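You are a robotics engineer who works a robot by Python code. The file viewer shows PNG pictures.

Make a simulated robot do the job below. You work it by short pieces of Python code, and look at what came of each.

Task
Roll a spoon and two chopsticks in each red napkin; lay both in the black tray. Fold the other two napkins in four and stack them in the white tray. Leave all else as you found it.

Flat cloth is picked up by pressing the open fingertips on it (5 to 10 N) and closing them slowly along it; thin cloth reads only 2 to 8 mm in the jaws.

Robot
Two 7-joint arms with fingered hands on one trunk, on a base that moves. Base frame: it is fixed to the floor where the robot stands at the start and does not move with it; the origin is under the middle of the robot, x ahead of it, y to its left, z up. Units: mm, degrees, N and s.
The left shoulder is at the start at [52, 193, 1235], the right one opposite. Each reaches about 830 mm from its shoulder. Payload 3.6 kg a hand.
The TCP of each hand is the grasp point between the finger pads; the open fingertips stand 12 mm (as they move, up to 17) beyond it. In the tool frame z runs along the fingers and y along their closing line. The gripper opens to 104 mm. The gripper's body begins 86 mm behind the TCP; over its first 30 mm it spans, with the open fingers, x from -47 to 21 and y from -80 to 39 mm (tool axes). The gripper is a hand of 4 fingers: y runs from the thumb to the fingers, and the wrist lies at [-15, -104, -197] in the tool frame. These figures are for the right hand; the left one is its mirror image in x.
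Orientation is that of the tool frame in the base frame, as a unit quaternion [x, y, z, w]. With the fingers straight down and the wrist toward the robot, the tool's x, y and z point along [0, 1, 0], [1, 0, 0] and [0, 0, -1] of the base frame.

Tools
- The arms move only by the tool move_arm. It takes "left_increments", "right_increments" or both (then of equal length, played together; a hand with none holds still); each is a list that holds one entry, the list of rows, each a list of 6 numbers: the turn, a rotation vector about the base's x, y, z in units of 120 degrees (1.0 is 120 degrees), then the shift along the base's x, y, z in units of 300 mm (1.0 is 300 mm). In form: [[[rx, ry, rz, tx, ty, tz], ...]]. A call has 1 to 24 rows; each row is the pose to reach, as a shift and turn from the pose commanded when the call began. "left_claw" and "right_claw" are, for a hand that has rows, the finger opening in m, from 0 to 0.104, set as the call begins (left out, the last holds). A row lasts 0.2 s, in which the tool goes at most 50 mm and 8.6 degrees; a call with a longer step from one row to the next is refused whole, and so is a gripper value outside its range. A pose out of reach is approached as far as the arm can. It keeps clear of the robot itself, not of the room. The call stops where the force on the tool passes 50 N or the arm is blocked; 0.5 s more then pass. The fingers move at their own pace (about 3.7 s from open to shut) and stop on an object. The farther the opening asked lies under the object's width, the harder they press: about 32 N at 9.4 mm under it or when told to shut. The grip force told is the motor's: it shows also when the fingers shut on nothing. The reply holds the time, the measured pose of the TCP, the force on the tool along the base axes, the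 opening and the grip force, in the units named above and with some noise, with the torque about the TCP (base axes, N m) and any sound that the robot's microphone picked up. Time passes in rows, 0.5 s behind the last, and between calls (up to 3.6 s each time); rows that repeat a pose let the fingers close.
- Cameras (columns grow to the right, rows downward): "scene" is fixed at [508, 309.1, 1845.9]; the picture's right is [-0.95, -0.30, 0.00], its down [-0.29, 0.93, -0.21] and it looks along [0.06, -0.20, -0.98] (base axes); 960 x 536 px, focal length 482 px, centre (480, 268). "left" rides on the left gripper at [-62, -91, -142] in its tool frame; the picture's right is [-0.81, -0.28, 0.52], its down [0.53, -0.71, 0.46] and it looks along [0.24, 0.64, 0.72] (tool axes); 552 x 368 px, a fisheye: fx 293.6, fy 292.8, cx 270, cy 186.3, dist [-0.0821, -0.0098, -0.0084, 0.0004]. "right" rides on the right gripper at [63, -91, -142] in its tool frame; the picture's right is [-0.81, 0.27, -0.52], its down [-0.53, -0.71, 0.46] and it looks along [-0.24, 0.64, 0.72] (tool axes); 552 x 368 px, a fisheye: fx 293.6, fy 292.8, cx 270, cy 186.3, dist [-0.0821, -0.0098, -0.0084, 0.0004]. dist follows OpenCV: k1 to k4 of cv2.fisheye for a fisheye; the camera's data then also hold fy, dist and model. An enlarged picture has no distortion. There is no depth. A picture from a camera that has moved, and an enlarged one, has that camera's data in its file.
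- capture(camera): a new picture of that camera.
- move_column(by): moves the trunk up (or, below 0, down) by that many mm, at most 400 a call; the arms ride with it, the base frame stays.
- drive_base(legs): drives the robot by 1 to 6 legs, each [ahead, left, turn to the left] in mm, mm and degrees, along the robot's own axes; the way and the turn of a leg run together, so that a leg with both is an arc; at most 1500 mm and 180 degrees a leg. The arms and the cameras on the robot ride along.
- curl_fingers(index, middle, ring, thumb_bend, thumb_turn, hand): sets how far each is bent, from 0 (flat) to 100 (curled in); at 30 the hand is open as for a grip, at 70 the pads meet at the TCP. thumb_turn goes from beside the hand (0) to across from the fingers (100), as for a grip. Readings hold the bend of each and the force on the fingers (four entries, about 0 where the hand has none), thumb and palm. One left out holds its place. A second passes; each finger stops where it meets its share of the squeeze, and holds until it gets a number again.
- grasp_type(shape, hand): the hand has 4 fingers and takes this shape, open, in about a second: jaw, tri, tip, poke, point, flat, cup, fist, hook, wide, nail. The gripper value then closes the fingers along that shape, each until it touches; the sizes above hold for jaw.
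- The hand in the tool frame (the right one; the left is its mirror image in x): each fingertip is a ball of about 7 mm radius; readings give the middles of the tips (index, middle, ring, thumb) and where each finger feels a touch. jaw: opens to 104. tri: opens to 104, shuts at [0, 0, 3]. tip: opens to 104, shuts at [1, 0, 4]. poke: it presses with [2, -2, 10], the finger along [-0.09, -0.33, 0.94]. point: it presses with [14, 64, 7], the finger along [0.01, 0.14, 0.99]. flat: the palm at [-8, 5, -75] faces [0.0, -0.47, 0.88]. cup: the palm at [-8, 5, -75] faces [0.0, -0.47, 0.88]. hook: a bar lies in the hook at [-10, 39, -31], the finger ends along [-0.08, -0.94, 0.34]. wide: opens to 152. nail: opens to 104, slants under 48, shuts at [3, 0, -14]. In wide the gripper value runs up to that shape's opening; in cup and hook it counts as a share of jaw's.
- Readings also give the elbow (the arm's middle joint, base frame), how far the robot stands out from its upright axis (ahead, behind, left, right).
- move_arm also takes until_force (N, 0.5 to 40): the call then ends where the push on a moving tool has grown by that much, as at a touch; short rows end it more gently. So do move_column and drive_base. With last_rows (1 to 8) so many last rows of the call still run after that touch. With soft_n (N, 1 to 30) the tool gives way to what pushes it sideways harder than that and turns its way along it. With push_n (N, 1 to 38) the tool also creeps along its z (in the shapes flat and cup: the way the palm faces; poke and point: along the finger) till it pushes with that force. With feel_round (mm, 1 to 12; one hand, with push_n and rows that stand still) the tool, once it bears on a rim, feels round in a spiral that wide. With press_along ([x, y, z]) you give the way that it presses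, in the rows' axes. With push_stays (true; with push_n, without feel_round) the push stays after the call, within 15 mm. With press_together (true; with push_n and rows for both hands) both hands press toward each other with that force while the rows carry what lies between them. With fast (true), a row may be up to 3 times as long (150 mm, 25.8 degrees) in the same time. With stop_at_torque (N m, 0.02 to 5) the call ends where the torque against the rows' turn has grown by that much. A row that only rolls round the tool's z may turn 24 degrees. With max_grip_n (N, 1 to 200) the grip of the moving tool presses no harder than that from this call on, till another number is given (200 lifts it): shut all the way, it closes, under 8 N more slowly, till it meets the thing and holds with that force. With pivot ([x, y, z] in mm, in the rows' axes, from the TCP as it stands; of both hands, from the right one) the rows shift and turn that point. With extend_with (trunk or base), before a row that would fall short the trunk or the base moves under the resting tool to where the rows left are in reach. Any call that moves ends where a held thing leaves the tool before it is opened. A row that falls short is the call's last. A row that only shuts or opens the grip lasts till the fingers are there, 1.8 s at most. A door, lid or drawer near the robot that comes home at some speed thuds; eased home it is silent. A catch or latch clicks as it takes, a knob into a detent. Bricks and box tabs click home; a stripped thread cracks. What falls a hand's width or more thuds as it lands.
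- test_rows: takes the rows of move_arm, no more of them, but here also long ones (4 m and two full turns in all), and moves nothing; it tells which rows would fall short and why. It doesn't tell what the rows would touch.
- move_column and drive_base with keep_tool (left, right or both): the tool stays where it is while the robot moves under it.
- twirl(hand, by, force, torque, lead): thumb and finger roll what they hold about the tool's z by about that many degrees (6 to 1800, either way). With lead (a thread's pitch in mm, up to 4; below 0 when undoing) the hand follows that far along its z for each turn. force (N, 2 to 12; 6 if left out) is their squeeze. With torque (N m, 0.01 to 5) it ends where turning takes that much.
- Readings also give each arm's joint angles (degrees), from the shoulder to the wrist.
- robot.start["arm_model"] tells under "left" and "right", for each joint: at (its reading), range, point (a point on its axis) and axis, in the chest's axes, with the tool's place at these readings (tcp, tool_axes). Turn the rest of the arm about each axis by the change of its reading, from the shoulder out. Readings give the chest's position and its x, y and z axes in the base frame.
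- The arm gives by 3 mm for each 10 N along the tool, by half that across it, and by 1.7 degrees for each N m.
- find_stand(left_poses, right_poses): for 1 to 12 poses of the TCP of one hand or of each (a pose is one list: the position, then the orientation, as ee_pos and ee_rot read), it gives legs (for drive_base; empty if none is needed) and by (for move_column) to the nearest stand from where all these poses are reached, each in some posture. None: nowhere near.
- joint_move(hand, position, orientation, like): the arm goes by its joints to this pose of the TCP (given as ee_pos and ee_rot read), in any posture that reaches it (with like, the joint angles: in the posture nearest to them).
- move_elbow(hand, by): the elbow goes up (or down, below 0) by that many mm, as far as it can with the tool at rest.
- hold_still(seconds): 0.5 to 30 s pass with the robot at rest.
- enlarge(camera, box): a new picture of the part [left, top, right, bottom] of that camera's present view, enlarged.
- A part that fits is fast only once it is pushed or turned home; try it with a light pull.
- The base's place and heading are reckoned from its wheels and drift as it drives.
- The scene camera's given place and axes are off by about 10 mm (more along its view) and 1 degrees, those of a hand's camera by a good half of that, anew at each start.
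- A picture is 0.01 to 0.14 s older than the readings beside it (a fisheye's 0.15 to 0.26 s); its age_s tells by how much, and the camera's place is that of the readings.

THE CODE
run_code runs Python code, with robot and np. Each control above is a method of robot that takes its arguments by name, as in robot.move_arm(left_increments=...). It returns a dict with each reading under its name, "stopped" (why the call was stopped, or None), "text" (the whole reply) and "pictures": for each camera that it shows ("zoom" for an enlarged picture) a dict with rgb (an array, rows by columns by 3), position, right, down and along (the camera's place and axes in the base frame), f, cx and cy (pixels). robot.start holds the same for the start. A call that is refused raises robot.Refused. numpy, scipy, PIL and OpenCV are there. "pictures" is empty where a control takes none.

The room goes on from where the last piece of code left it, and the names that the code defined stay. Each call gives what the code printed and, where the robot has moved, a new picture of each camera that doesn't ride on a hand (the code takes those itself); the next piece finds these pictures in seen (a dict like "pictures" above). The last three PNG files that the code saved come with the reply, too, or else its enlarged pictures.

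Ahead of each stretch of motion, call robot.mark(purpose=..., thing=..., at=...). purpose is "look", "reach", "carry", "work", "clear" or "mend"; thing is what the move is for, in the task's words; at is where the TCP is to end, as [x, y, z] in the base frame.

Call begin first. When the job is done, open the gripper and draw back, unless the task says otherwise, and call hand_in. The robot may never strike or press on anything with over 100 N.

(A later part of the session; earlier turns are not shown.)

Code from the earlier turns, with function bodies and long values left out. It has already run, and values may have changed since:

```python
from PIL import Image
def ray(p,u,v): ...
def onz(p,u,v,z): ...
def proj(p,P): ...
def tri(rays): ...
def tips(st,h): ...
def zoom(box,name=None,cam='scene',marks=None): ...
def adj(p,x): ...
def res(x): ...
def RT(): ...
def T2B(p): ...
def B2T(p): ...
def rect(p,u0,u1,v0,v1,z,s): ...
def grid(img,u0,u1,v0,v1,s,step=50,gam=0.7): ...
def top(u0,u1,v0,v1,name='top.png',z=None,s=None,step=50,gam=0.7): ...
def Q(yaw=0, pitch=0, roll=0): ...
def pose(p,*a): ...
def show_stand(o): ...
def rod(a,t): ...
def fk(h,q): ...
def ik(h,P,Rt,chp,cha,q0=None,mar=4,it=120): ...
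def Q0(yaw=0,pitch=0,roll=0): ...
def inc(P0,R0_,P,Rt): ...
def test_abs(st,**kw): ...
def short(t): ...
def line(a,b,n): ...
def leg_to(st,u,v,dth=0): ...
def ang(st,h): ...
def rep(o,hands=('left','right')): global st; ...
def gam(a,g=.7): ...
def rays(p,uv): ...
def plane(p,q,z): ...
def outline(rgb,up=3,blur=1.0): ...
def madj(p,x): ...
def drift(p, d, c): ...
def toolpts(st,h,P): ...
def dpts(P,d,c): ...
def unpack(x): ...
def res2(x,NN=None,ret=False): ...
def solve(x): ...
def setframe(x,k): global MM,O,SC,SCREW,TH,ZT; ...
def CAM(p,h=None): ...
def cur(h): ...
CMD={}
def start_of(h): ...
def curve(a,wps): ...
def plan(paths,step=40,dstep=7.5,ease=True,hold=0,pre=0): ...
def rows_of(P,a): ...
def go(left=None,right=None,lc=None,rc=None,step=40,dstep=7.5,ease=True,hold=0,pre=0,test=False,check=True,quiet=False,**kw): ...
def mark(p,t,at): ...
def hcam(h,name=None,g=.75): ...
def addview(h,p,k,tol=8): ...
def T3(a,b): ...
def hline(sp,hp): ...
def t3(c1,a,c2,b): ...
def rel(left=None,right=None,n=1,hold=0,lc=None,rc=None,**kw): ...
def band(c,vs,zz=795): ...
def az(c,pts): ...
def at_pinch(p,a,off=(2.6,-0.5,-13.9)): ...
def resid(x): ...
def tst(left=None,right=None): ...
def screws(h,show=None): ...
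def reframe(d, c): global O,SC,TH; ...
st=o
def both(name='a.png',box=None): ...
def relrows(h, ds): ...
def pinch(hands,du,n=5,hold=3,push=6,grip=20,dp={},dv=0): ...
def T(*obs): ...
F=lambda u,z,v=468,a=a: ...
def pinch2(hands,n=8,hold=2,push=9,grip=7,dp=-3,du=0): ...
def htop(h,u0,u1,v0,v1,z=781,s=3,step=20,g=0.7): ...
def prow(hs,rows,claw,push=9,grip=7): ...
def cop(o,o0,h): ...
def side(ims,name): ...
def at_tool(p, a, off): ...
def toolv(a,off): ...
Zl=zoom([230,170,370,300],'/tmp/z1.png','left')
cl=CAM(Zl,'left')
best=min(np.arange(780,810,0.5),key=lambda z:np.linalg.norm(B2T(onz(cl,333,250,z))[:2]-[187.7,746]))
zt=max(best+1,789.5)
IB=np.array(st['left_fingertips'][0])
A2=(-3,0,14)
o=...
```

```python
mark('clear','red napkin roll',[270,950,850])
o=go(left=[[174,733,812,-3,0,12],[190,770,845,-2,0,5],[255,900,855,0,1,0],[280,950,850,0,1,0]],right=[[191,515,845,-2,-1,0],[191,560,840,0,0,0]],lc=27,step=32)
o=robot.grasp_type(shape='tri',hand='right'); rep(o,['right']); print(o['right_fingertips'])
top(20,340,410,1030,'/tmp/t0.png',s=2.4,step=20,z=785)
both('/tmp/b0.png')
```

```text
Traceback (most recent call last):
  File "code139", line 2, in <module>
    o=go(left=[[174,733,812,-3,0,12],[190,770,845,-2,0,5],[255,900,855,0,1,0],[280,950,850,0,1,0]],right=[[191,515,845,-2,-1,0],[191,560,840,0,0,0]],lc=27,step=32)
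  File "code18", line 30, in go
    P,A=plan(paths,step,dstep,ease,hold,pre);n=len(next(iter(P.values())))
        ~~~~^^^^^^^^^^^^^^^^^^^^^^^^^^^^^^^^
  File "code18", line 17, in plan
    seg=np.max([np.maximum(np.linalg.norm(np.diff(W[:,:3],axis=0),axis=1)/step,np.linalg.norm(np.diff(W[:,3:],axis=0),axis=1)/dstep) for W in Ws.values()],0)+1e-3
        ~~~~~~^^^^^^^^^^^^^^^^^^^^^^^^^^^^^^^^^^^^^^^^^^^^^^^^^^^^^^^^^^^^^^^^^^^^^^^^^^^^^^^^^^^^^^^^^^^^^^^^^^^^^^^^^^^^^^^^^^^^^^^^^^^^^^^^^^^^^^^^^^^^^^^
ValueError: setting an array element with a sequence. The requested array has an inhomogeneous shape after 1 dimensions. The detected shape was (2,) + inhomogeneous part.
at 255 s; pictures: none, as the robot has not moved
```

```python
o=go(left=[[174,733,812,-3,0,12],[190,770,845,-2,0,5],[255,900,855,0,1,0],[280,950,850,0,1,0]],right=[[191.6,510,845,-3,-2,0],[191,518,845,-2,-1,0],[191,555,842,0,0,0],[191,570,838,0,0,0]],lc=27,step=32)
o=robot.grasp_type(shape='tri',hand='right'); rep(o,['right']); print(o['right_fingertips'])
top(20,340,410,1030,'/tmp/t0.png',s=2.4,step=20,z=785)
both('/tmp/b0.png')
```

```text
t 257.6 stopped: None base [-203.8  731.2] 0.2
  left [280.1 950.6 850.7] [-0.   1.  -0.1] F [ 0.2 -0.1 -0.1] open 28.1 grip 0.1 ff [0.0, 0.0, 0.1, 0.0, 0.0, 0.0] q [ 36.  40. -27. 112.  23. -74.  36.]
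  right [190.1 569.6 837.5] [-0.1 -0.4  0. ] F [-0.3  0.3  0. ] open 69.1 grip 0.0 ff [0.0, 0.1, 0.0, 0.0, 0.0, 0.1] q [ 55.  56. -71. 129.  12. -74.  76.]
  > left joints allow a turn about the tool's z of: [200.0, -140.0]
  > right joints allow a turn about the tool's z of: [50.0, -250.0]
t 258.5 stopped: None base [-203.8  731.2] 0.2
  right [190.2 569.4 837.6] [-0.1 -0.4  0. ] F [-0.3 -0.1  0.3] open 99.0 grip 0.1 ff [0.0, 0.0, 0.1, 0.1, 0.0, 0.0] q [ 55.  56. -71. 129.  12. -74.  76.]
[[9.3, 55.1, 4.0], [-8.4, 57.8, 4.3], [-24.7, -6.9, -53.2], [0.1, -59.7, 1.0]]
at 259 s; pictures: scene, t0.png, b0.png
```

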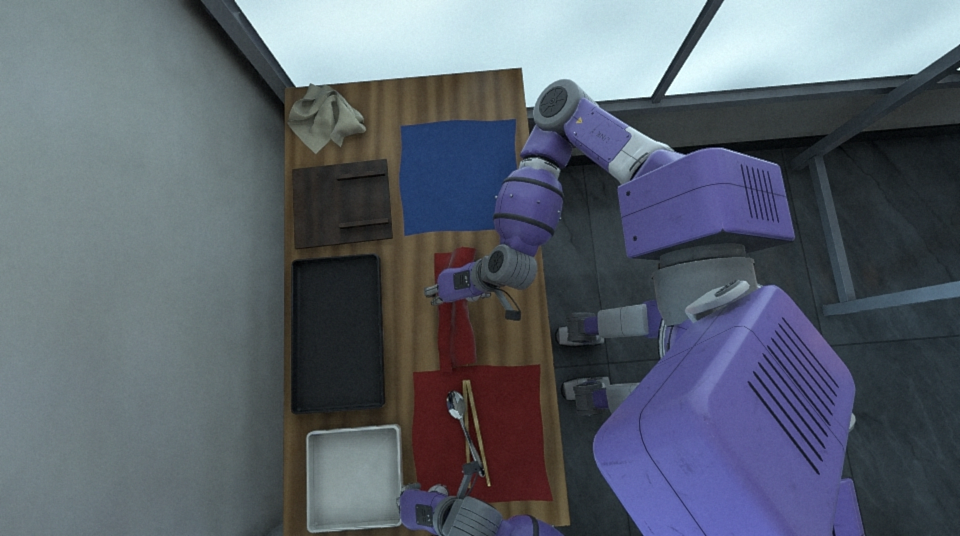

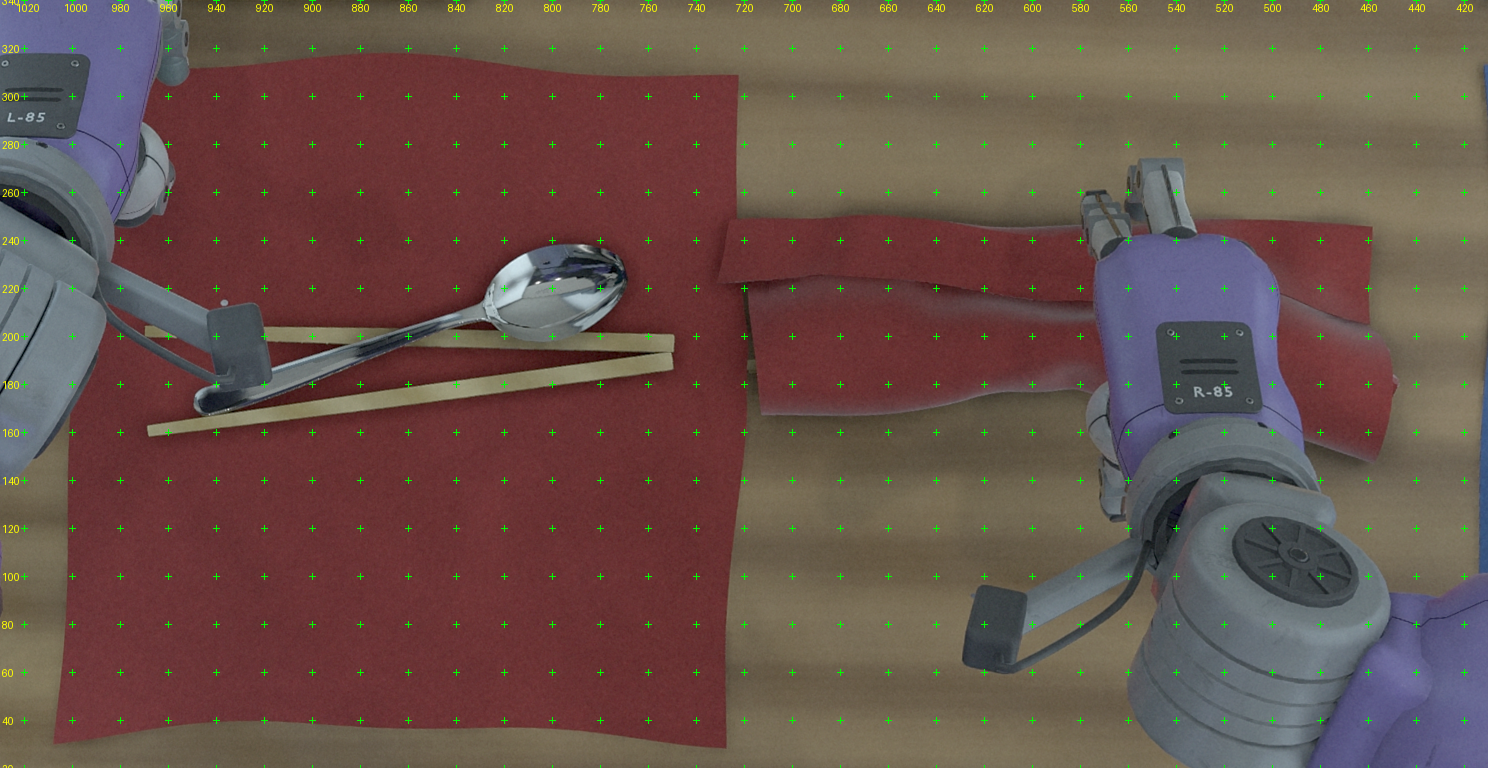

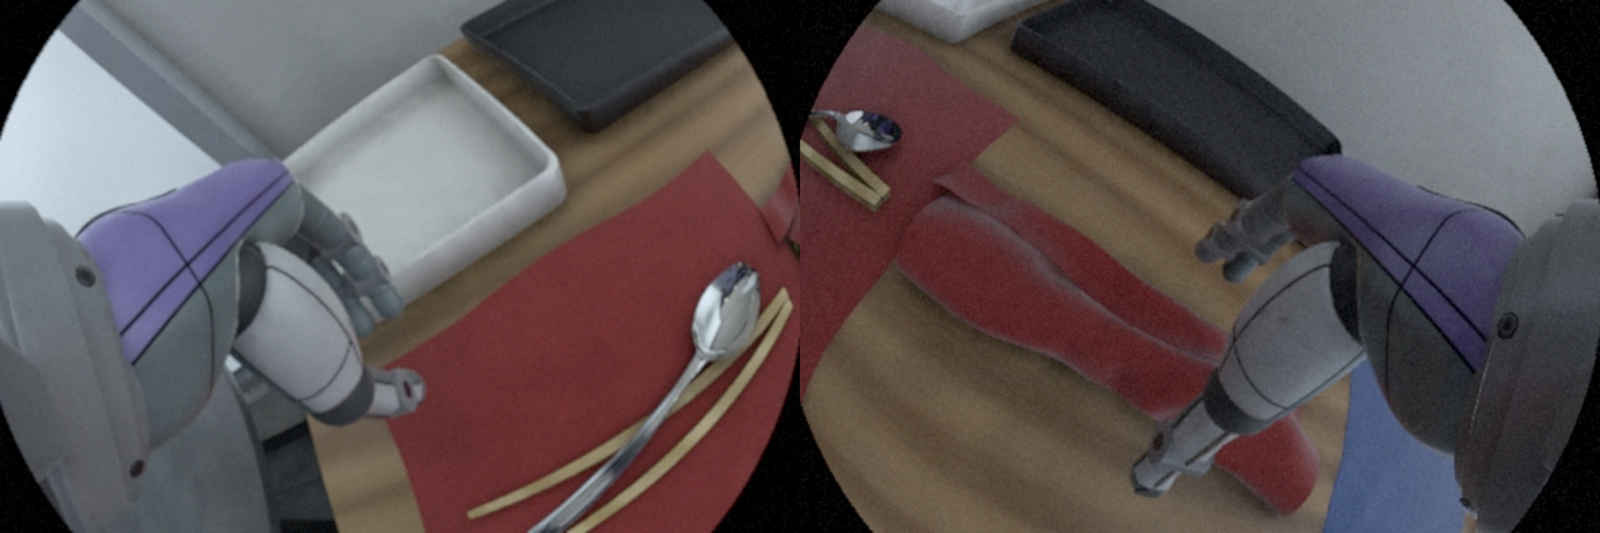

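```python
mark('reach','red napkin roll',[191,578,795])
o=go(right=[[191,576,822,0,-1,0],[191,578,806,0,-1,0]],rc=30,step=4,hold=1)
Z0=o
o=go(right=[[191,578,793,0,-1,0]],step=4,until_force=2)
print(o['right_fingertips'])
both('/tmp/b1.png',box=[120,110,400,368])
```

```text
t 260.9 stopped: None base [-203.8  731.2] 0.2
  right [190.5 577.6 806. ] [-0.1 -1.5 -0.1] F [-0.7  0.3  0.6] open 31.0 grip 0.1 ff [0.1, 0.1, 0.0, 0.1, 0.1, 0.0] q [ 53.  54. -74. 124.   6. -71.  79.]
  > right joints allow a turn about the tool's z of: [60.0, -60.0]
t 262.4 stopped: None base [-203.8  731.2] 0.2
  right [190.8 577.7 793.6] [-0.1 -1.5 -0.1] F [-0.4 -0.   2.1] open 31.0 grip 0.2 ff [0.0, 0.0, 0.0, 0.0, 0.0, 0.0] q [ 52.  53. -75. 122.   4. -69.  79.]
  > right joints allow a turn about the tool's z of: [60.0, -60.0]
[[8.3, 21.9, 4.2], [-9.6, 22.2, 3.0], [-24.7, -7.0, -54.5], [0.0, -23.3, 2.9]]
at 263 s; pictures: scene, b1.png
```

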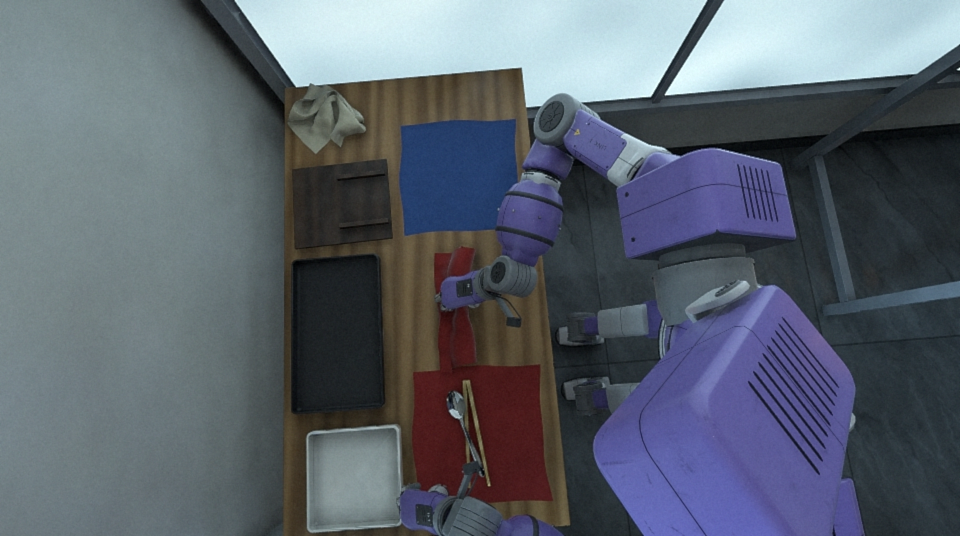

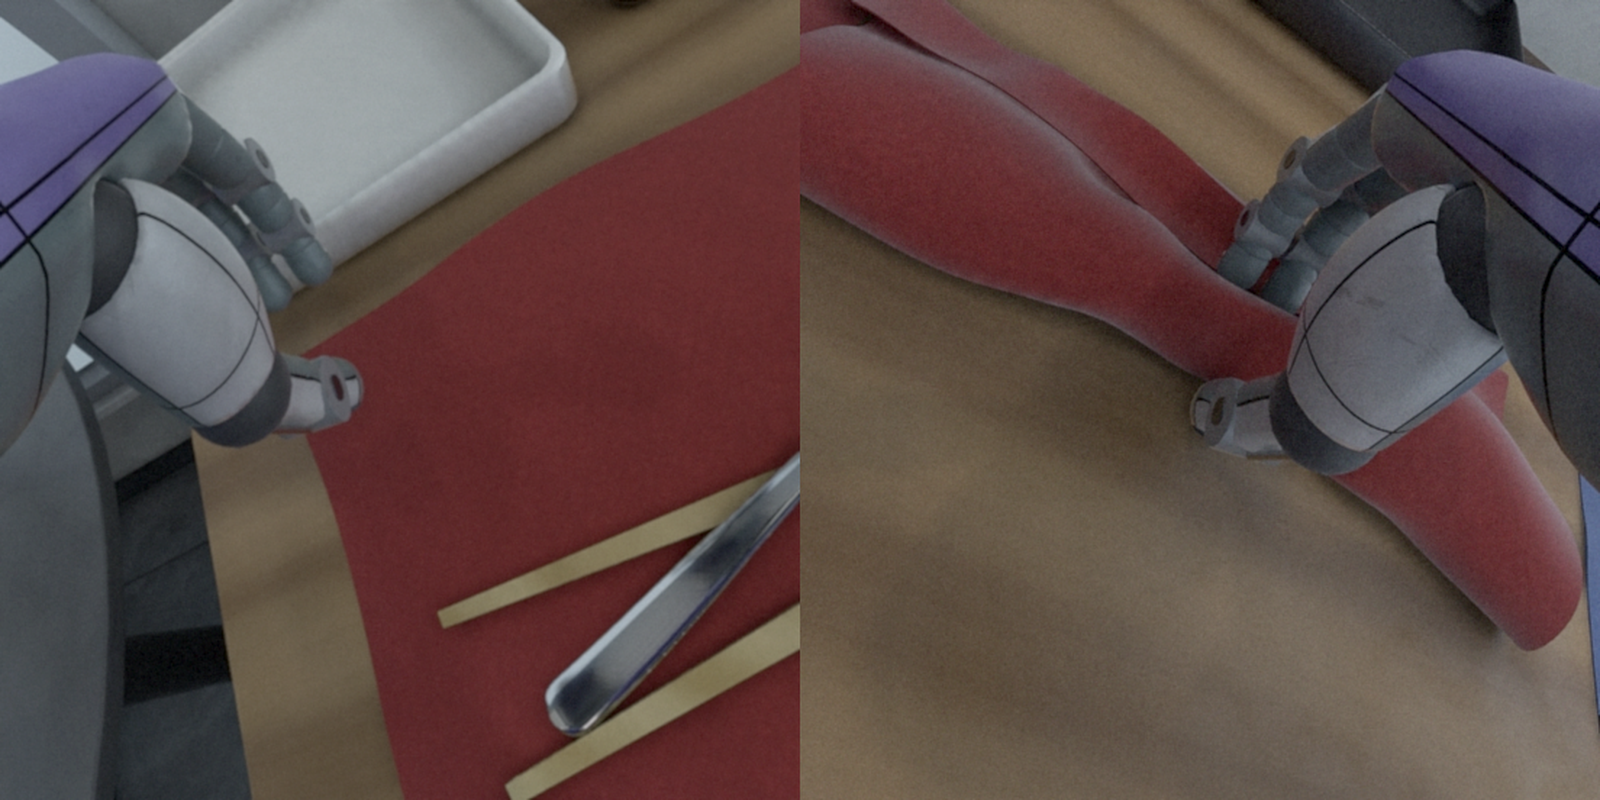

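```python
CMD.clear()
c=cur('right')
o=go(right=[[190.8,577.7,793.8,0,-1.5,0]],rc=0,hold=6,max_grip_n=4)
print(o['right_fingertips'],o.get('right_touch'))
both('/tmp/b1.png',box=[120,110,400,368])
top(130,280,430,750,'/tmp/t0.png',s=4,step=20,z=790)
```

```text
t 264.5 stopped: None base [-203.8  731.2] 0.2
  right [191.  578.4 794.9] [-0.1 -1.5  0.1] F [-0.8  0.2  5. ] open 4.3 grip 4.3 ff [0.1, 0.0, 0.1, 0.1, 0.1, 0.0] q [ 52.  53. -74. 122.   5. -69.  79.]
  > right joints allow a turn about the tool's z of: [60.0, -60.0]
[[9.3, 8.6, 3.8], [-8.1, 8.6, 4.5], [-25.3, -7.3, -60.0], [0.0, -15.5, 3.0]] None
at 264 s; pictures: scene, b1.png, t0.png
```

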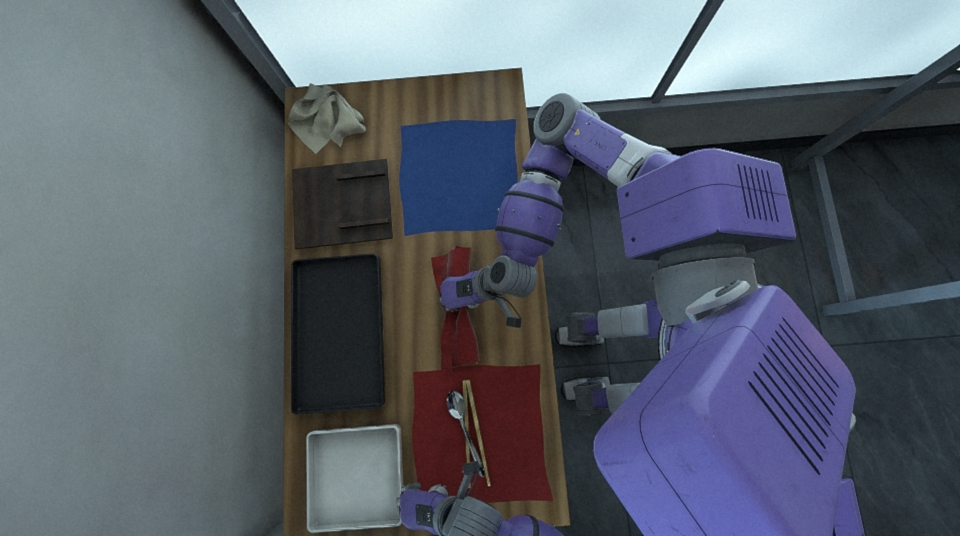

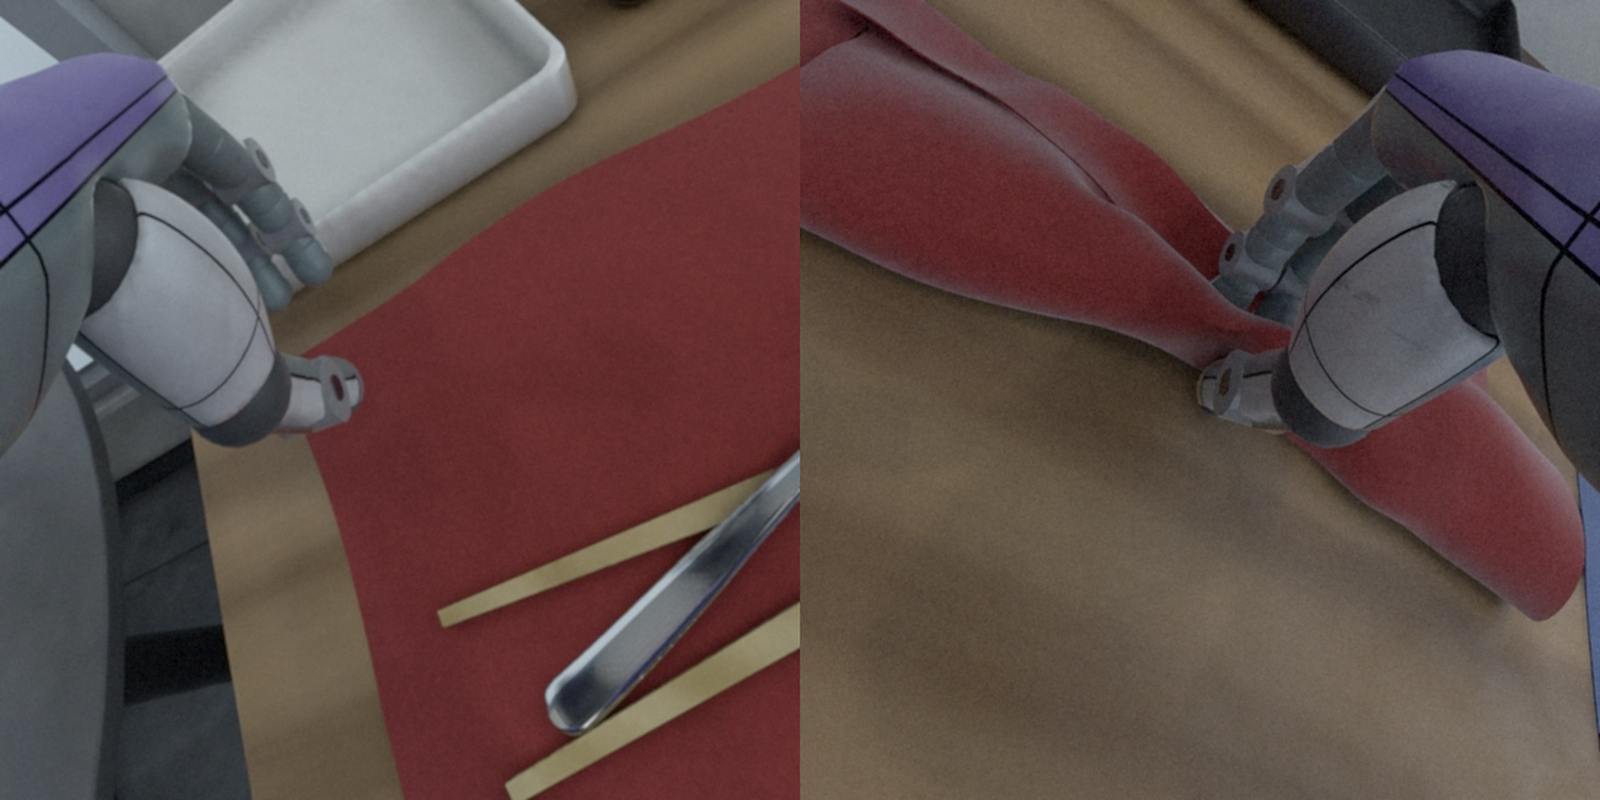

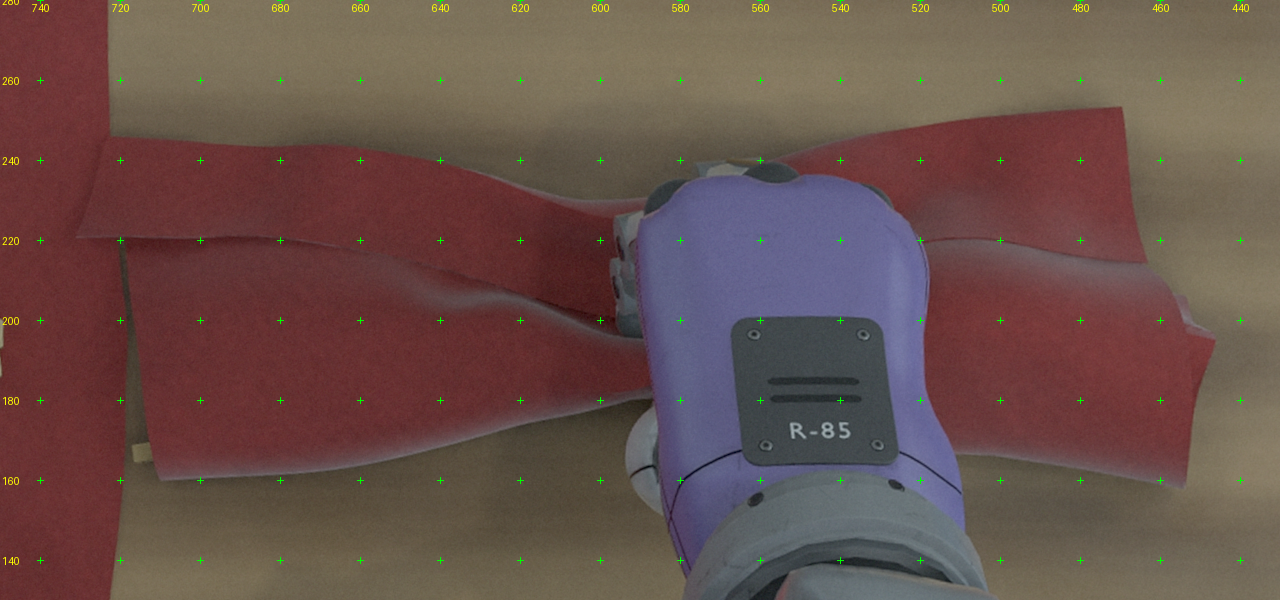

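```python
mark('carry','red napkin roll',[485,617,802])
o=go(right=[[191,577,808,0,-1.5,0],[200,577,835,0,-1.5,0],[235,582,862,0,-1.5,0]],step=12)
print(o['right_fingertips'],o.get('right_touch'))
both('/tmp/b0.png')
zoom([380,220,500,400],'/tmp/z1.png','scene')
```

```text
t 266.7 stopped: None base [-203.8  731.2] 0.2
  right [235.1 581.7 861.6] [-0.1 -1.5 -0.1] F [-0.4  0.1 -0.4] open 2.5 grip 4.1 ff [0.1, 0.0, 0.0, 0.0, 0.0, 0.1] q [ 61.  52. -70. 124.  18. -75.  72.]
  > right joints allow a turn about the tool's z of: [50.0, -240.0]
[[9.1, 8.3, 5.1], [-9.9, 7.5, 4.2], [-24.2, -4.8, -63.5], [0.0, -13.7, 4.0]] None
at 267 s; pictures: scene, b0.png, z1.png
```

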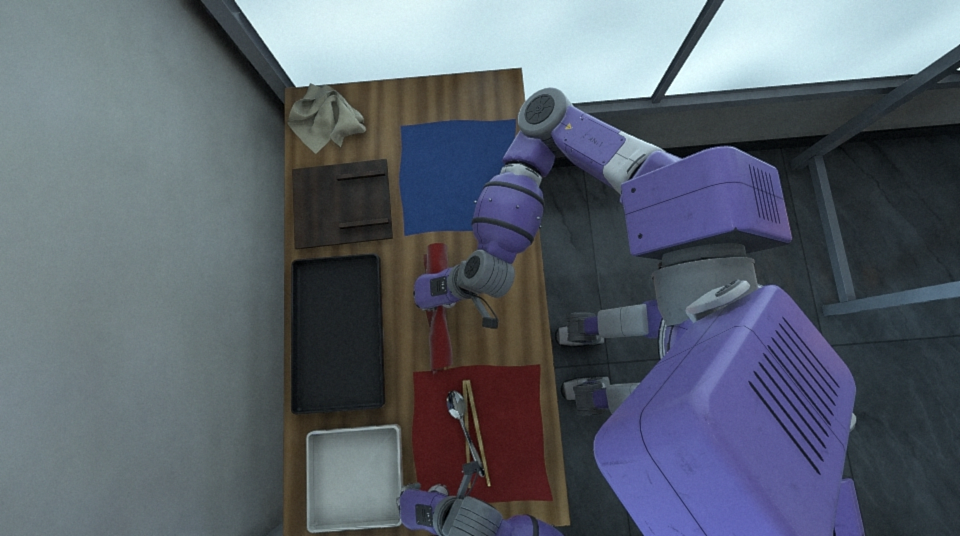

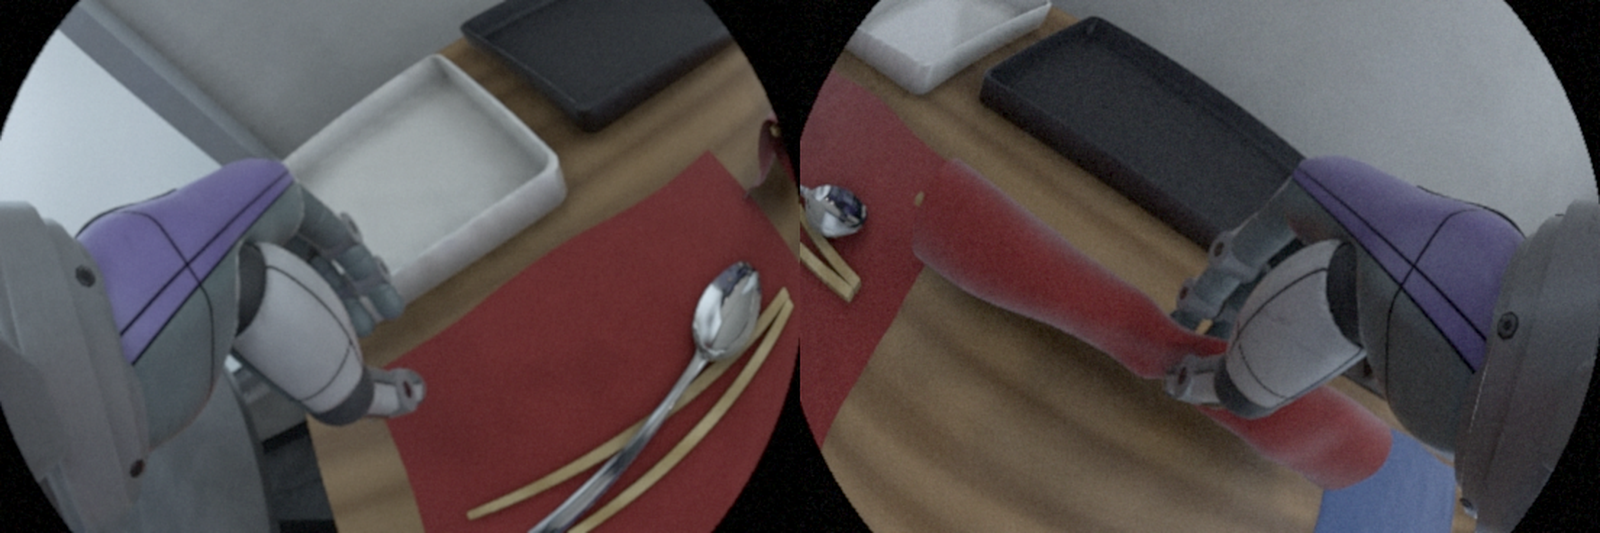

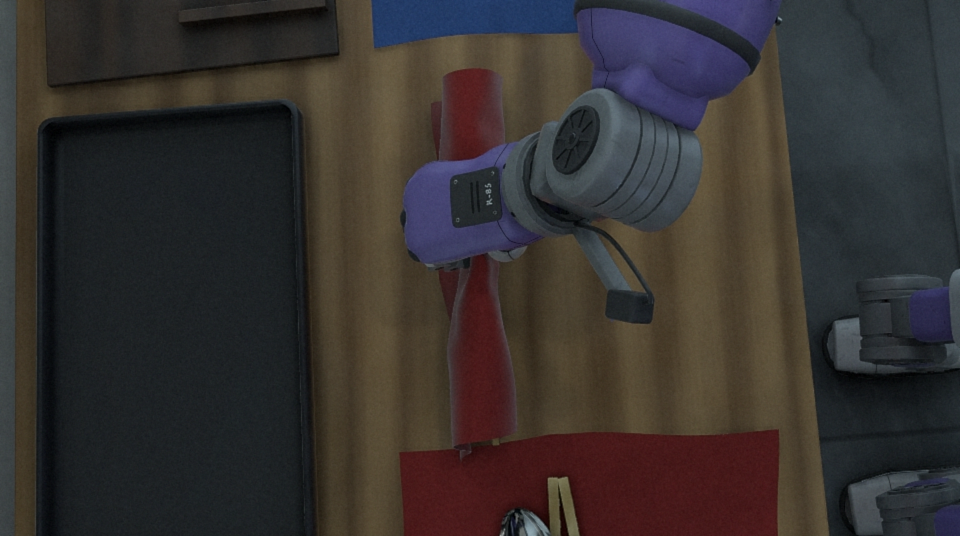

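```python
Zl=zoom([500,70,552,150],'/tmp/z1.png','left')
Image.fromarray(gam(Zl['rgb'],0.55)).resize((900,900),Image.LANCZOS).save('/tmp/z1.png')
cl=CAM(Zl,'left')
for z in [790,810,830,850,870]: print(z,proj(cl,T2B([235,720,z])[None]))
for u in [200,235,270]: print(u,proj(cl,T2B([u,720,850])[None]))
```

```text
790 [[399.2 537.3]]
810 [[429.  510.4]]
830 [[466.7 476.3]]
850 [[515.8 432. ]]
870 [[582.5 371.8]]
200 [[719.1 476. ]]
235 [[515.8 432. ]]
270 [[387.4 404.2]]
at 267 s; pictures: z1.png
```

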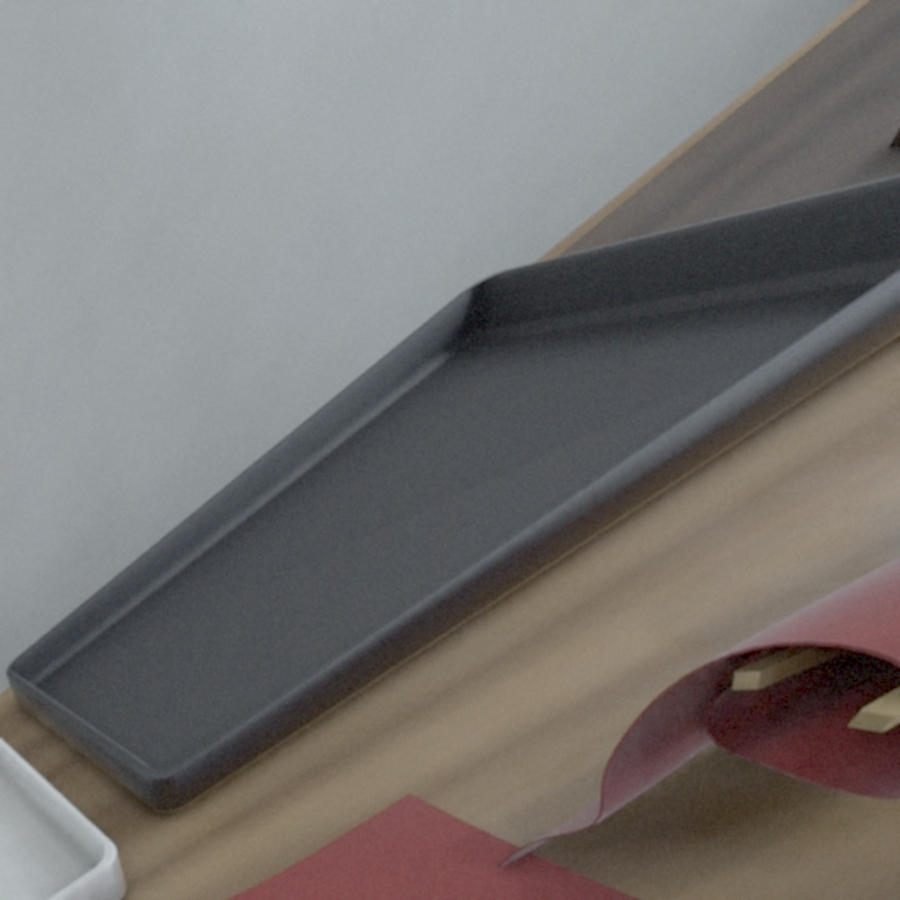

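```python
wp=[[300,595,878,0,-1.5,0],[395,612,876,0,-1.5,0],[432,614,858,0,-2,0],[468,614,826,0,-2.5,0],[496,614,806,0,-3,0]]
go(right=wp,step=18,test=True)
o=go(right=wp,step=18)
both('/tmp/b0.png')
top(350,600,430,810,'/tmp/t0.png',s=3.5,step=20,z=795)
```

```text
18 rows: every row is in reach
t 270.9 stopped: None base [-203.8  731.2] 0.2
  right [496.1 614.8 807.4] [ 0.1 -2.8  0.1] F [-1.7 -0.3  3.8] open 2.9 grip 4.2 ff [0.0, 0.0, 0.0, 0.0, 1.0, 0.1] q [ 81.  10. -67.  36.  36. -40.  37.]
  > right joints allow a turn about the tool's z of: [30.0, -10.0]
at 271 s; pictures: scene, b0.png, t0.png
```

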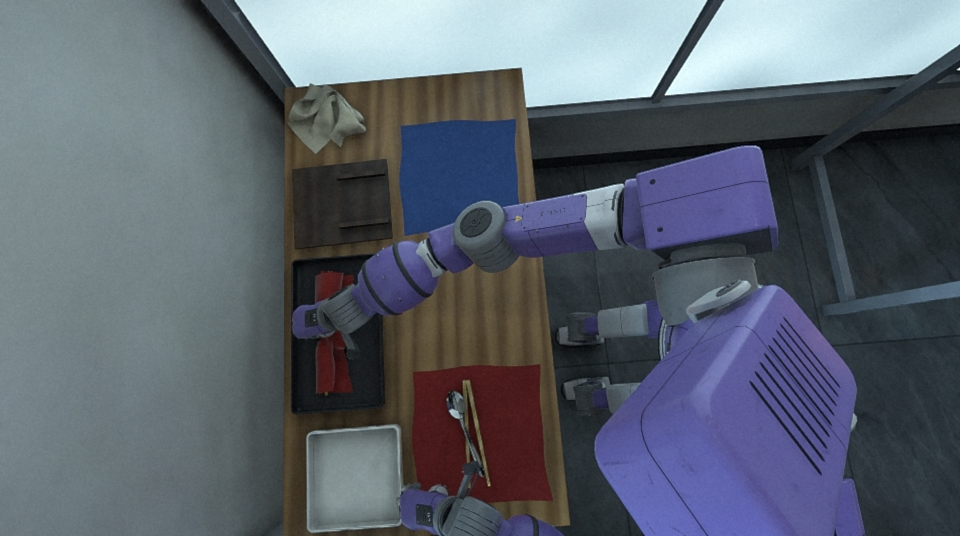

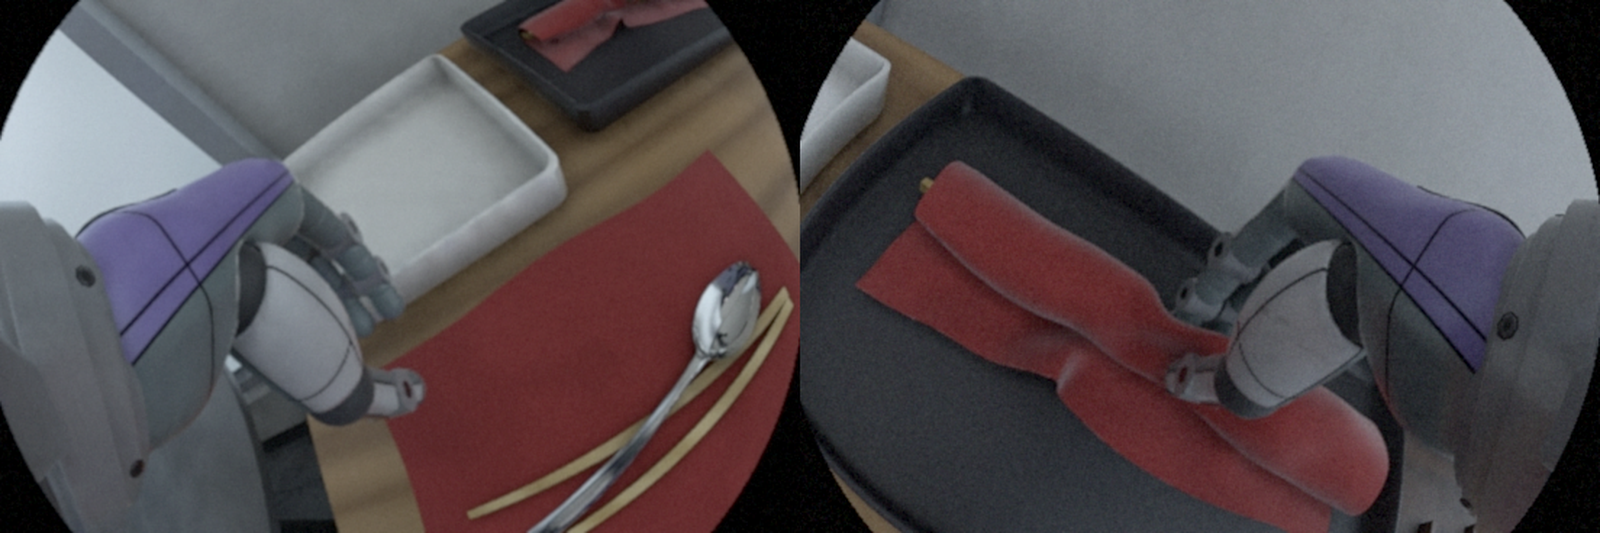

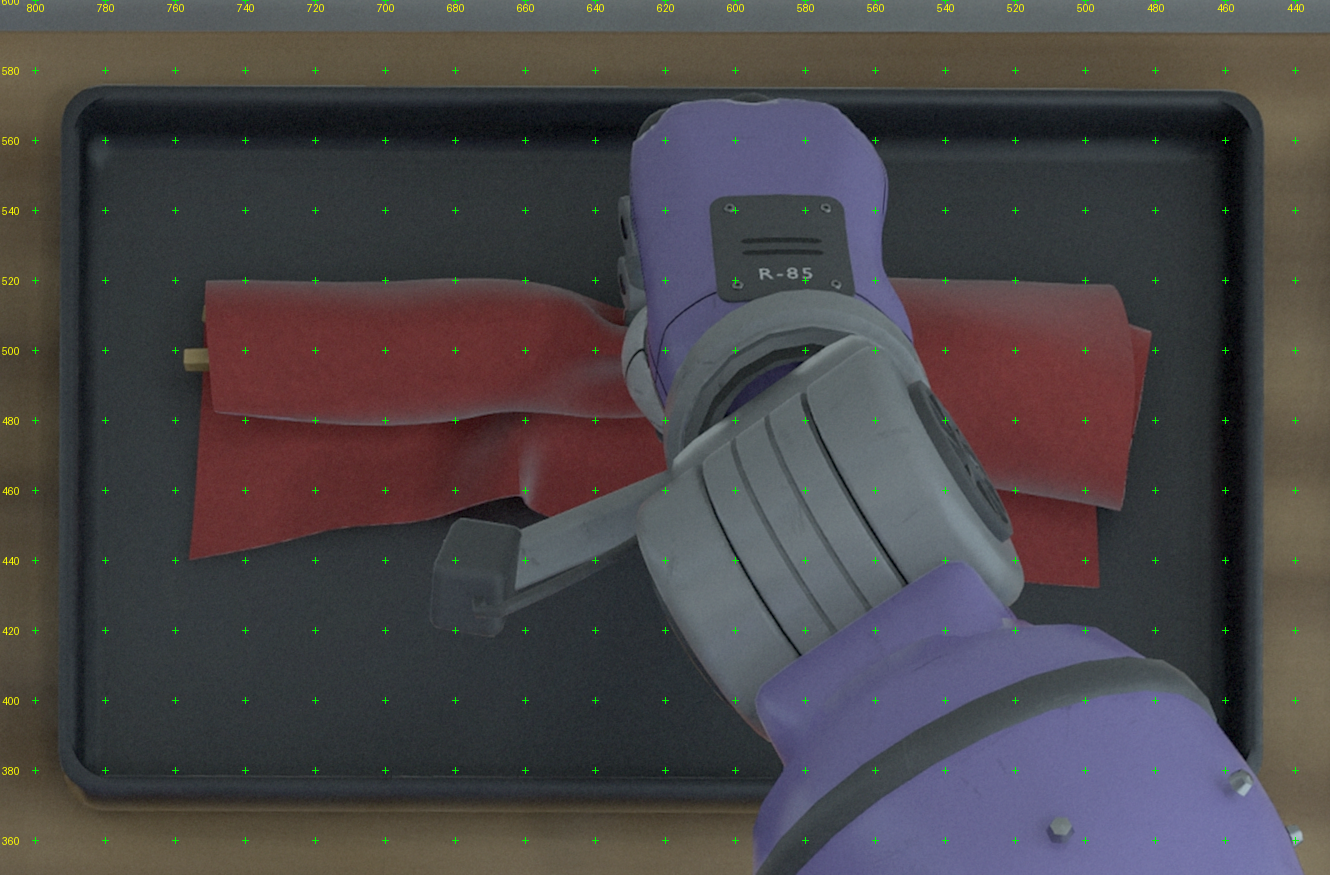

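```python
mark('work','red napkin roll',[470,615,806])
CMD.clear()
PP=(0,-3,12)  # about the cutlery, just beyond the tips
p_=np.array(cur('right')[:3])+toolv((0,-3,0),PP); print(p_)
wp=[at_tool(p_+[-3,0,3],(0,-10,0),PP),at_tool(p_+[-11,0,4],(0,-22,0),PP),at_tool(p_+[-20,0,3],(0,-34,0),PP)]
print(np.round(wp,1))
go(right=wp,step=6,dstep=4,test=True)
o=go(right=wp,step=6,dstep=4)
print(o.get('right_touch'))
both('/tmp/b0.png')
top(350,600,430,810,'/tmp/t0.png',s=3.5,step=20,z=795)
zoom([340,0,500,70],'/tmp/z1.png','left')
```

```text
[493.7 614.8 795.3]
[[491.6 614.8 810.6   0.  -10.    0. ]
 [481.  614.8 811.5   0.  -22.    0. ]
 [469.5 614.8 809.9   0.  -34.    0. ]]
9 rows: every row is in reach
t 273.3 stopped: None base [-203.8  731.2] 0.2
  right [468.7 613.8 808. ] [  0.  -34.   -0.1] F [-0.6  0.1  0.5] open 2.9 grip 4.1 ff [0.0, 0.1, 0.0, 0.1, 0.1, 0.0] q [ 59.  21. -60.  65. -34. -36.  89.]
  > right joints allow a turn about the tool's z of: [90.0, -110.0]
None
at 273 s; pictures: scene, b0.png, t0.png, z1.png
```

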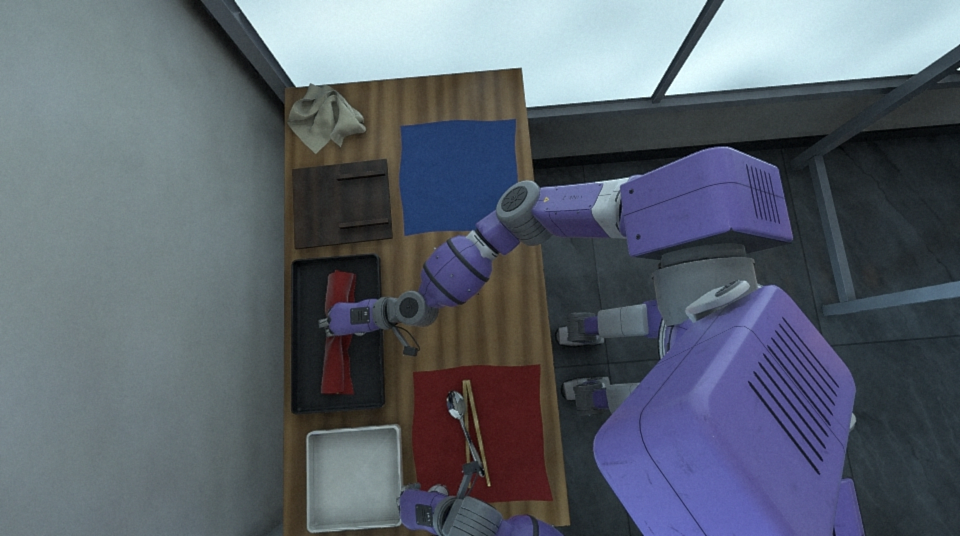

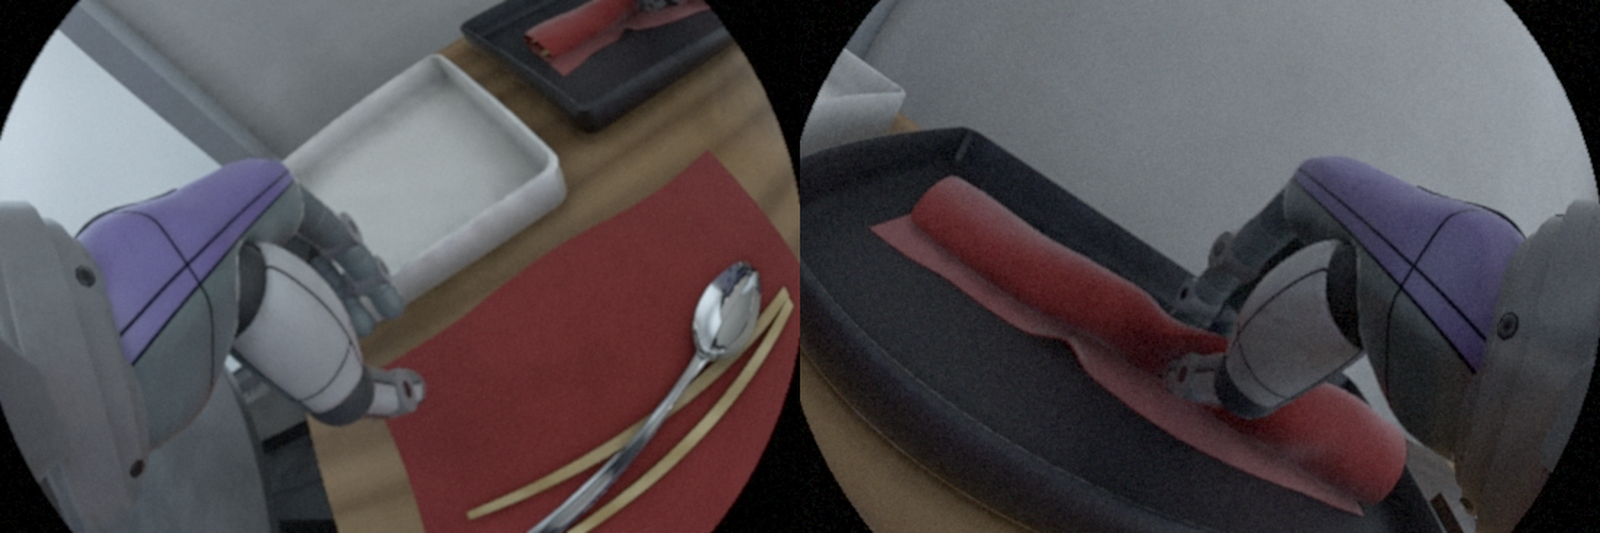

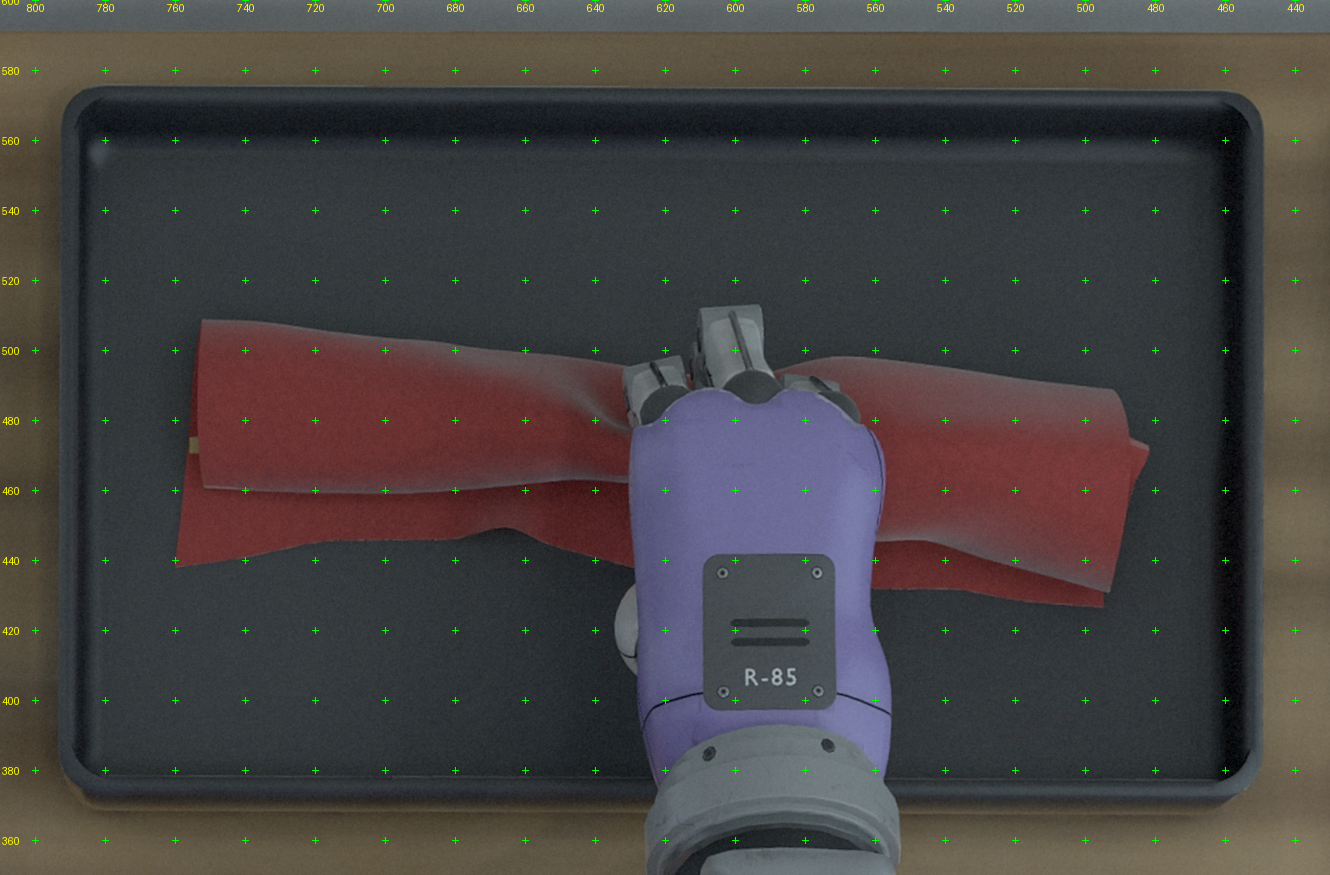

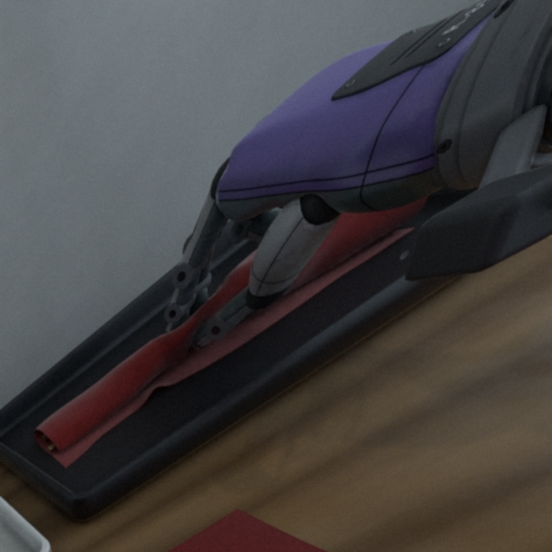

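```python
mark('carry','red napkin roll',[521,614,806])
CMD.clear()
c=cur('right');print(c)
go(right=[[521,614,806,3,-34,0]],step=8,test=True)
o=go(right=[[c[0],c[1],c[2]-6,0,-34,0]],step=2,until_force=1.5)
CMD.clear();c=cur('right')
o=go(right=[[c[0]+8,614,c[2]-0.3,1,-34,0],[521,614,c[2]-0.3,3,-34,0]],step=8)
print(o.get('right_touch'))
both('/tmp/b0.png')
top(350,600,430,810,'/tmp/t0.png',s=3.5,step=20,z=795)
```

```text
[468.7 613.8 808.    0.  -34.   -0.1]
8 rows: every row is in reach
t 274.5 stopped: stopped in row 4 (right hand): the force on the tool changed by as much as was asked; the commanded pose now lies on the row's line, as far along as the tool got base [-203.8  731.2] 0.2
  right [469.4 614.5 806.8] [  0.  -34.   -0.1] F [-0.6 -0.3  0.6] open 2.9 grip 3.7 ff [0.1, 0.0, 0.1, 0.0, 0.1, 0.0] q [ 59.  21. -60.  65. -34. -35.  89.]
  > right joints allow a turn about the tool's z of: [90.0, -110.0]
  > stopped in row 4 (right hand): the force on the tool changed by as much as was asked; the commanded pose now lies on the row's line, as far along as the tool got
t 276.3 stopped: None base [-203.8  731.2] 0.2
  right [520.1 613.7 806.8] [  3.1 -33.9   0. ] F [-0.7  0.4  1. ] open 2.9 grip 4.4 ff [0.0, 0.1, 0.0, 0.1, 0.1, 0.1] q [ 66.  13. -57.  44. -41. -21.  94.]
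  > right joints allow a turn about the tool's z of: [50.0, -50.0]
None
at 276 s; pictures: scene, b0.png, t0.png
```

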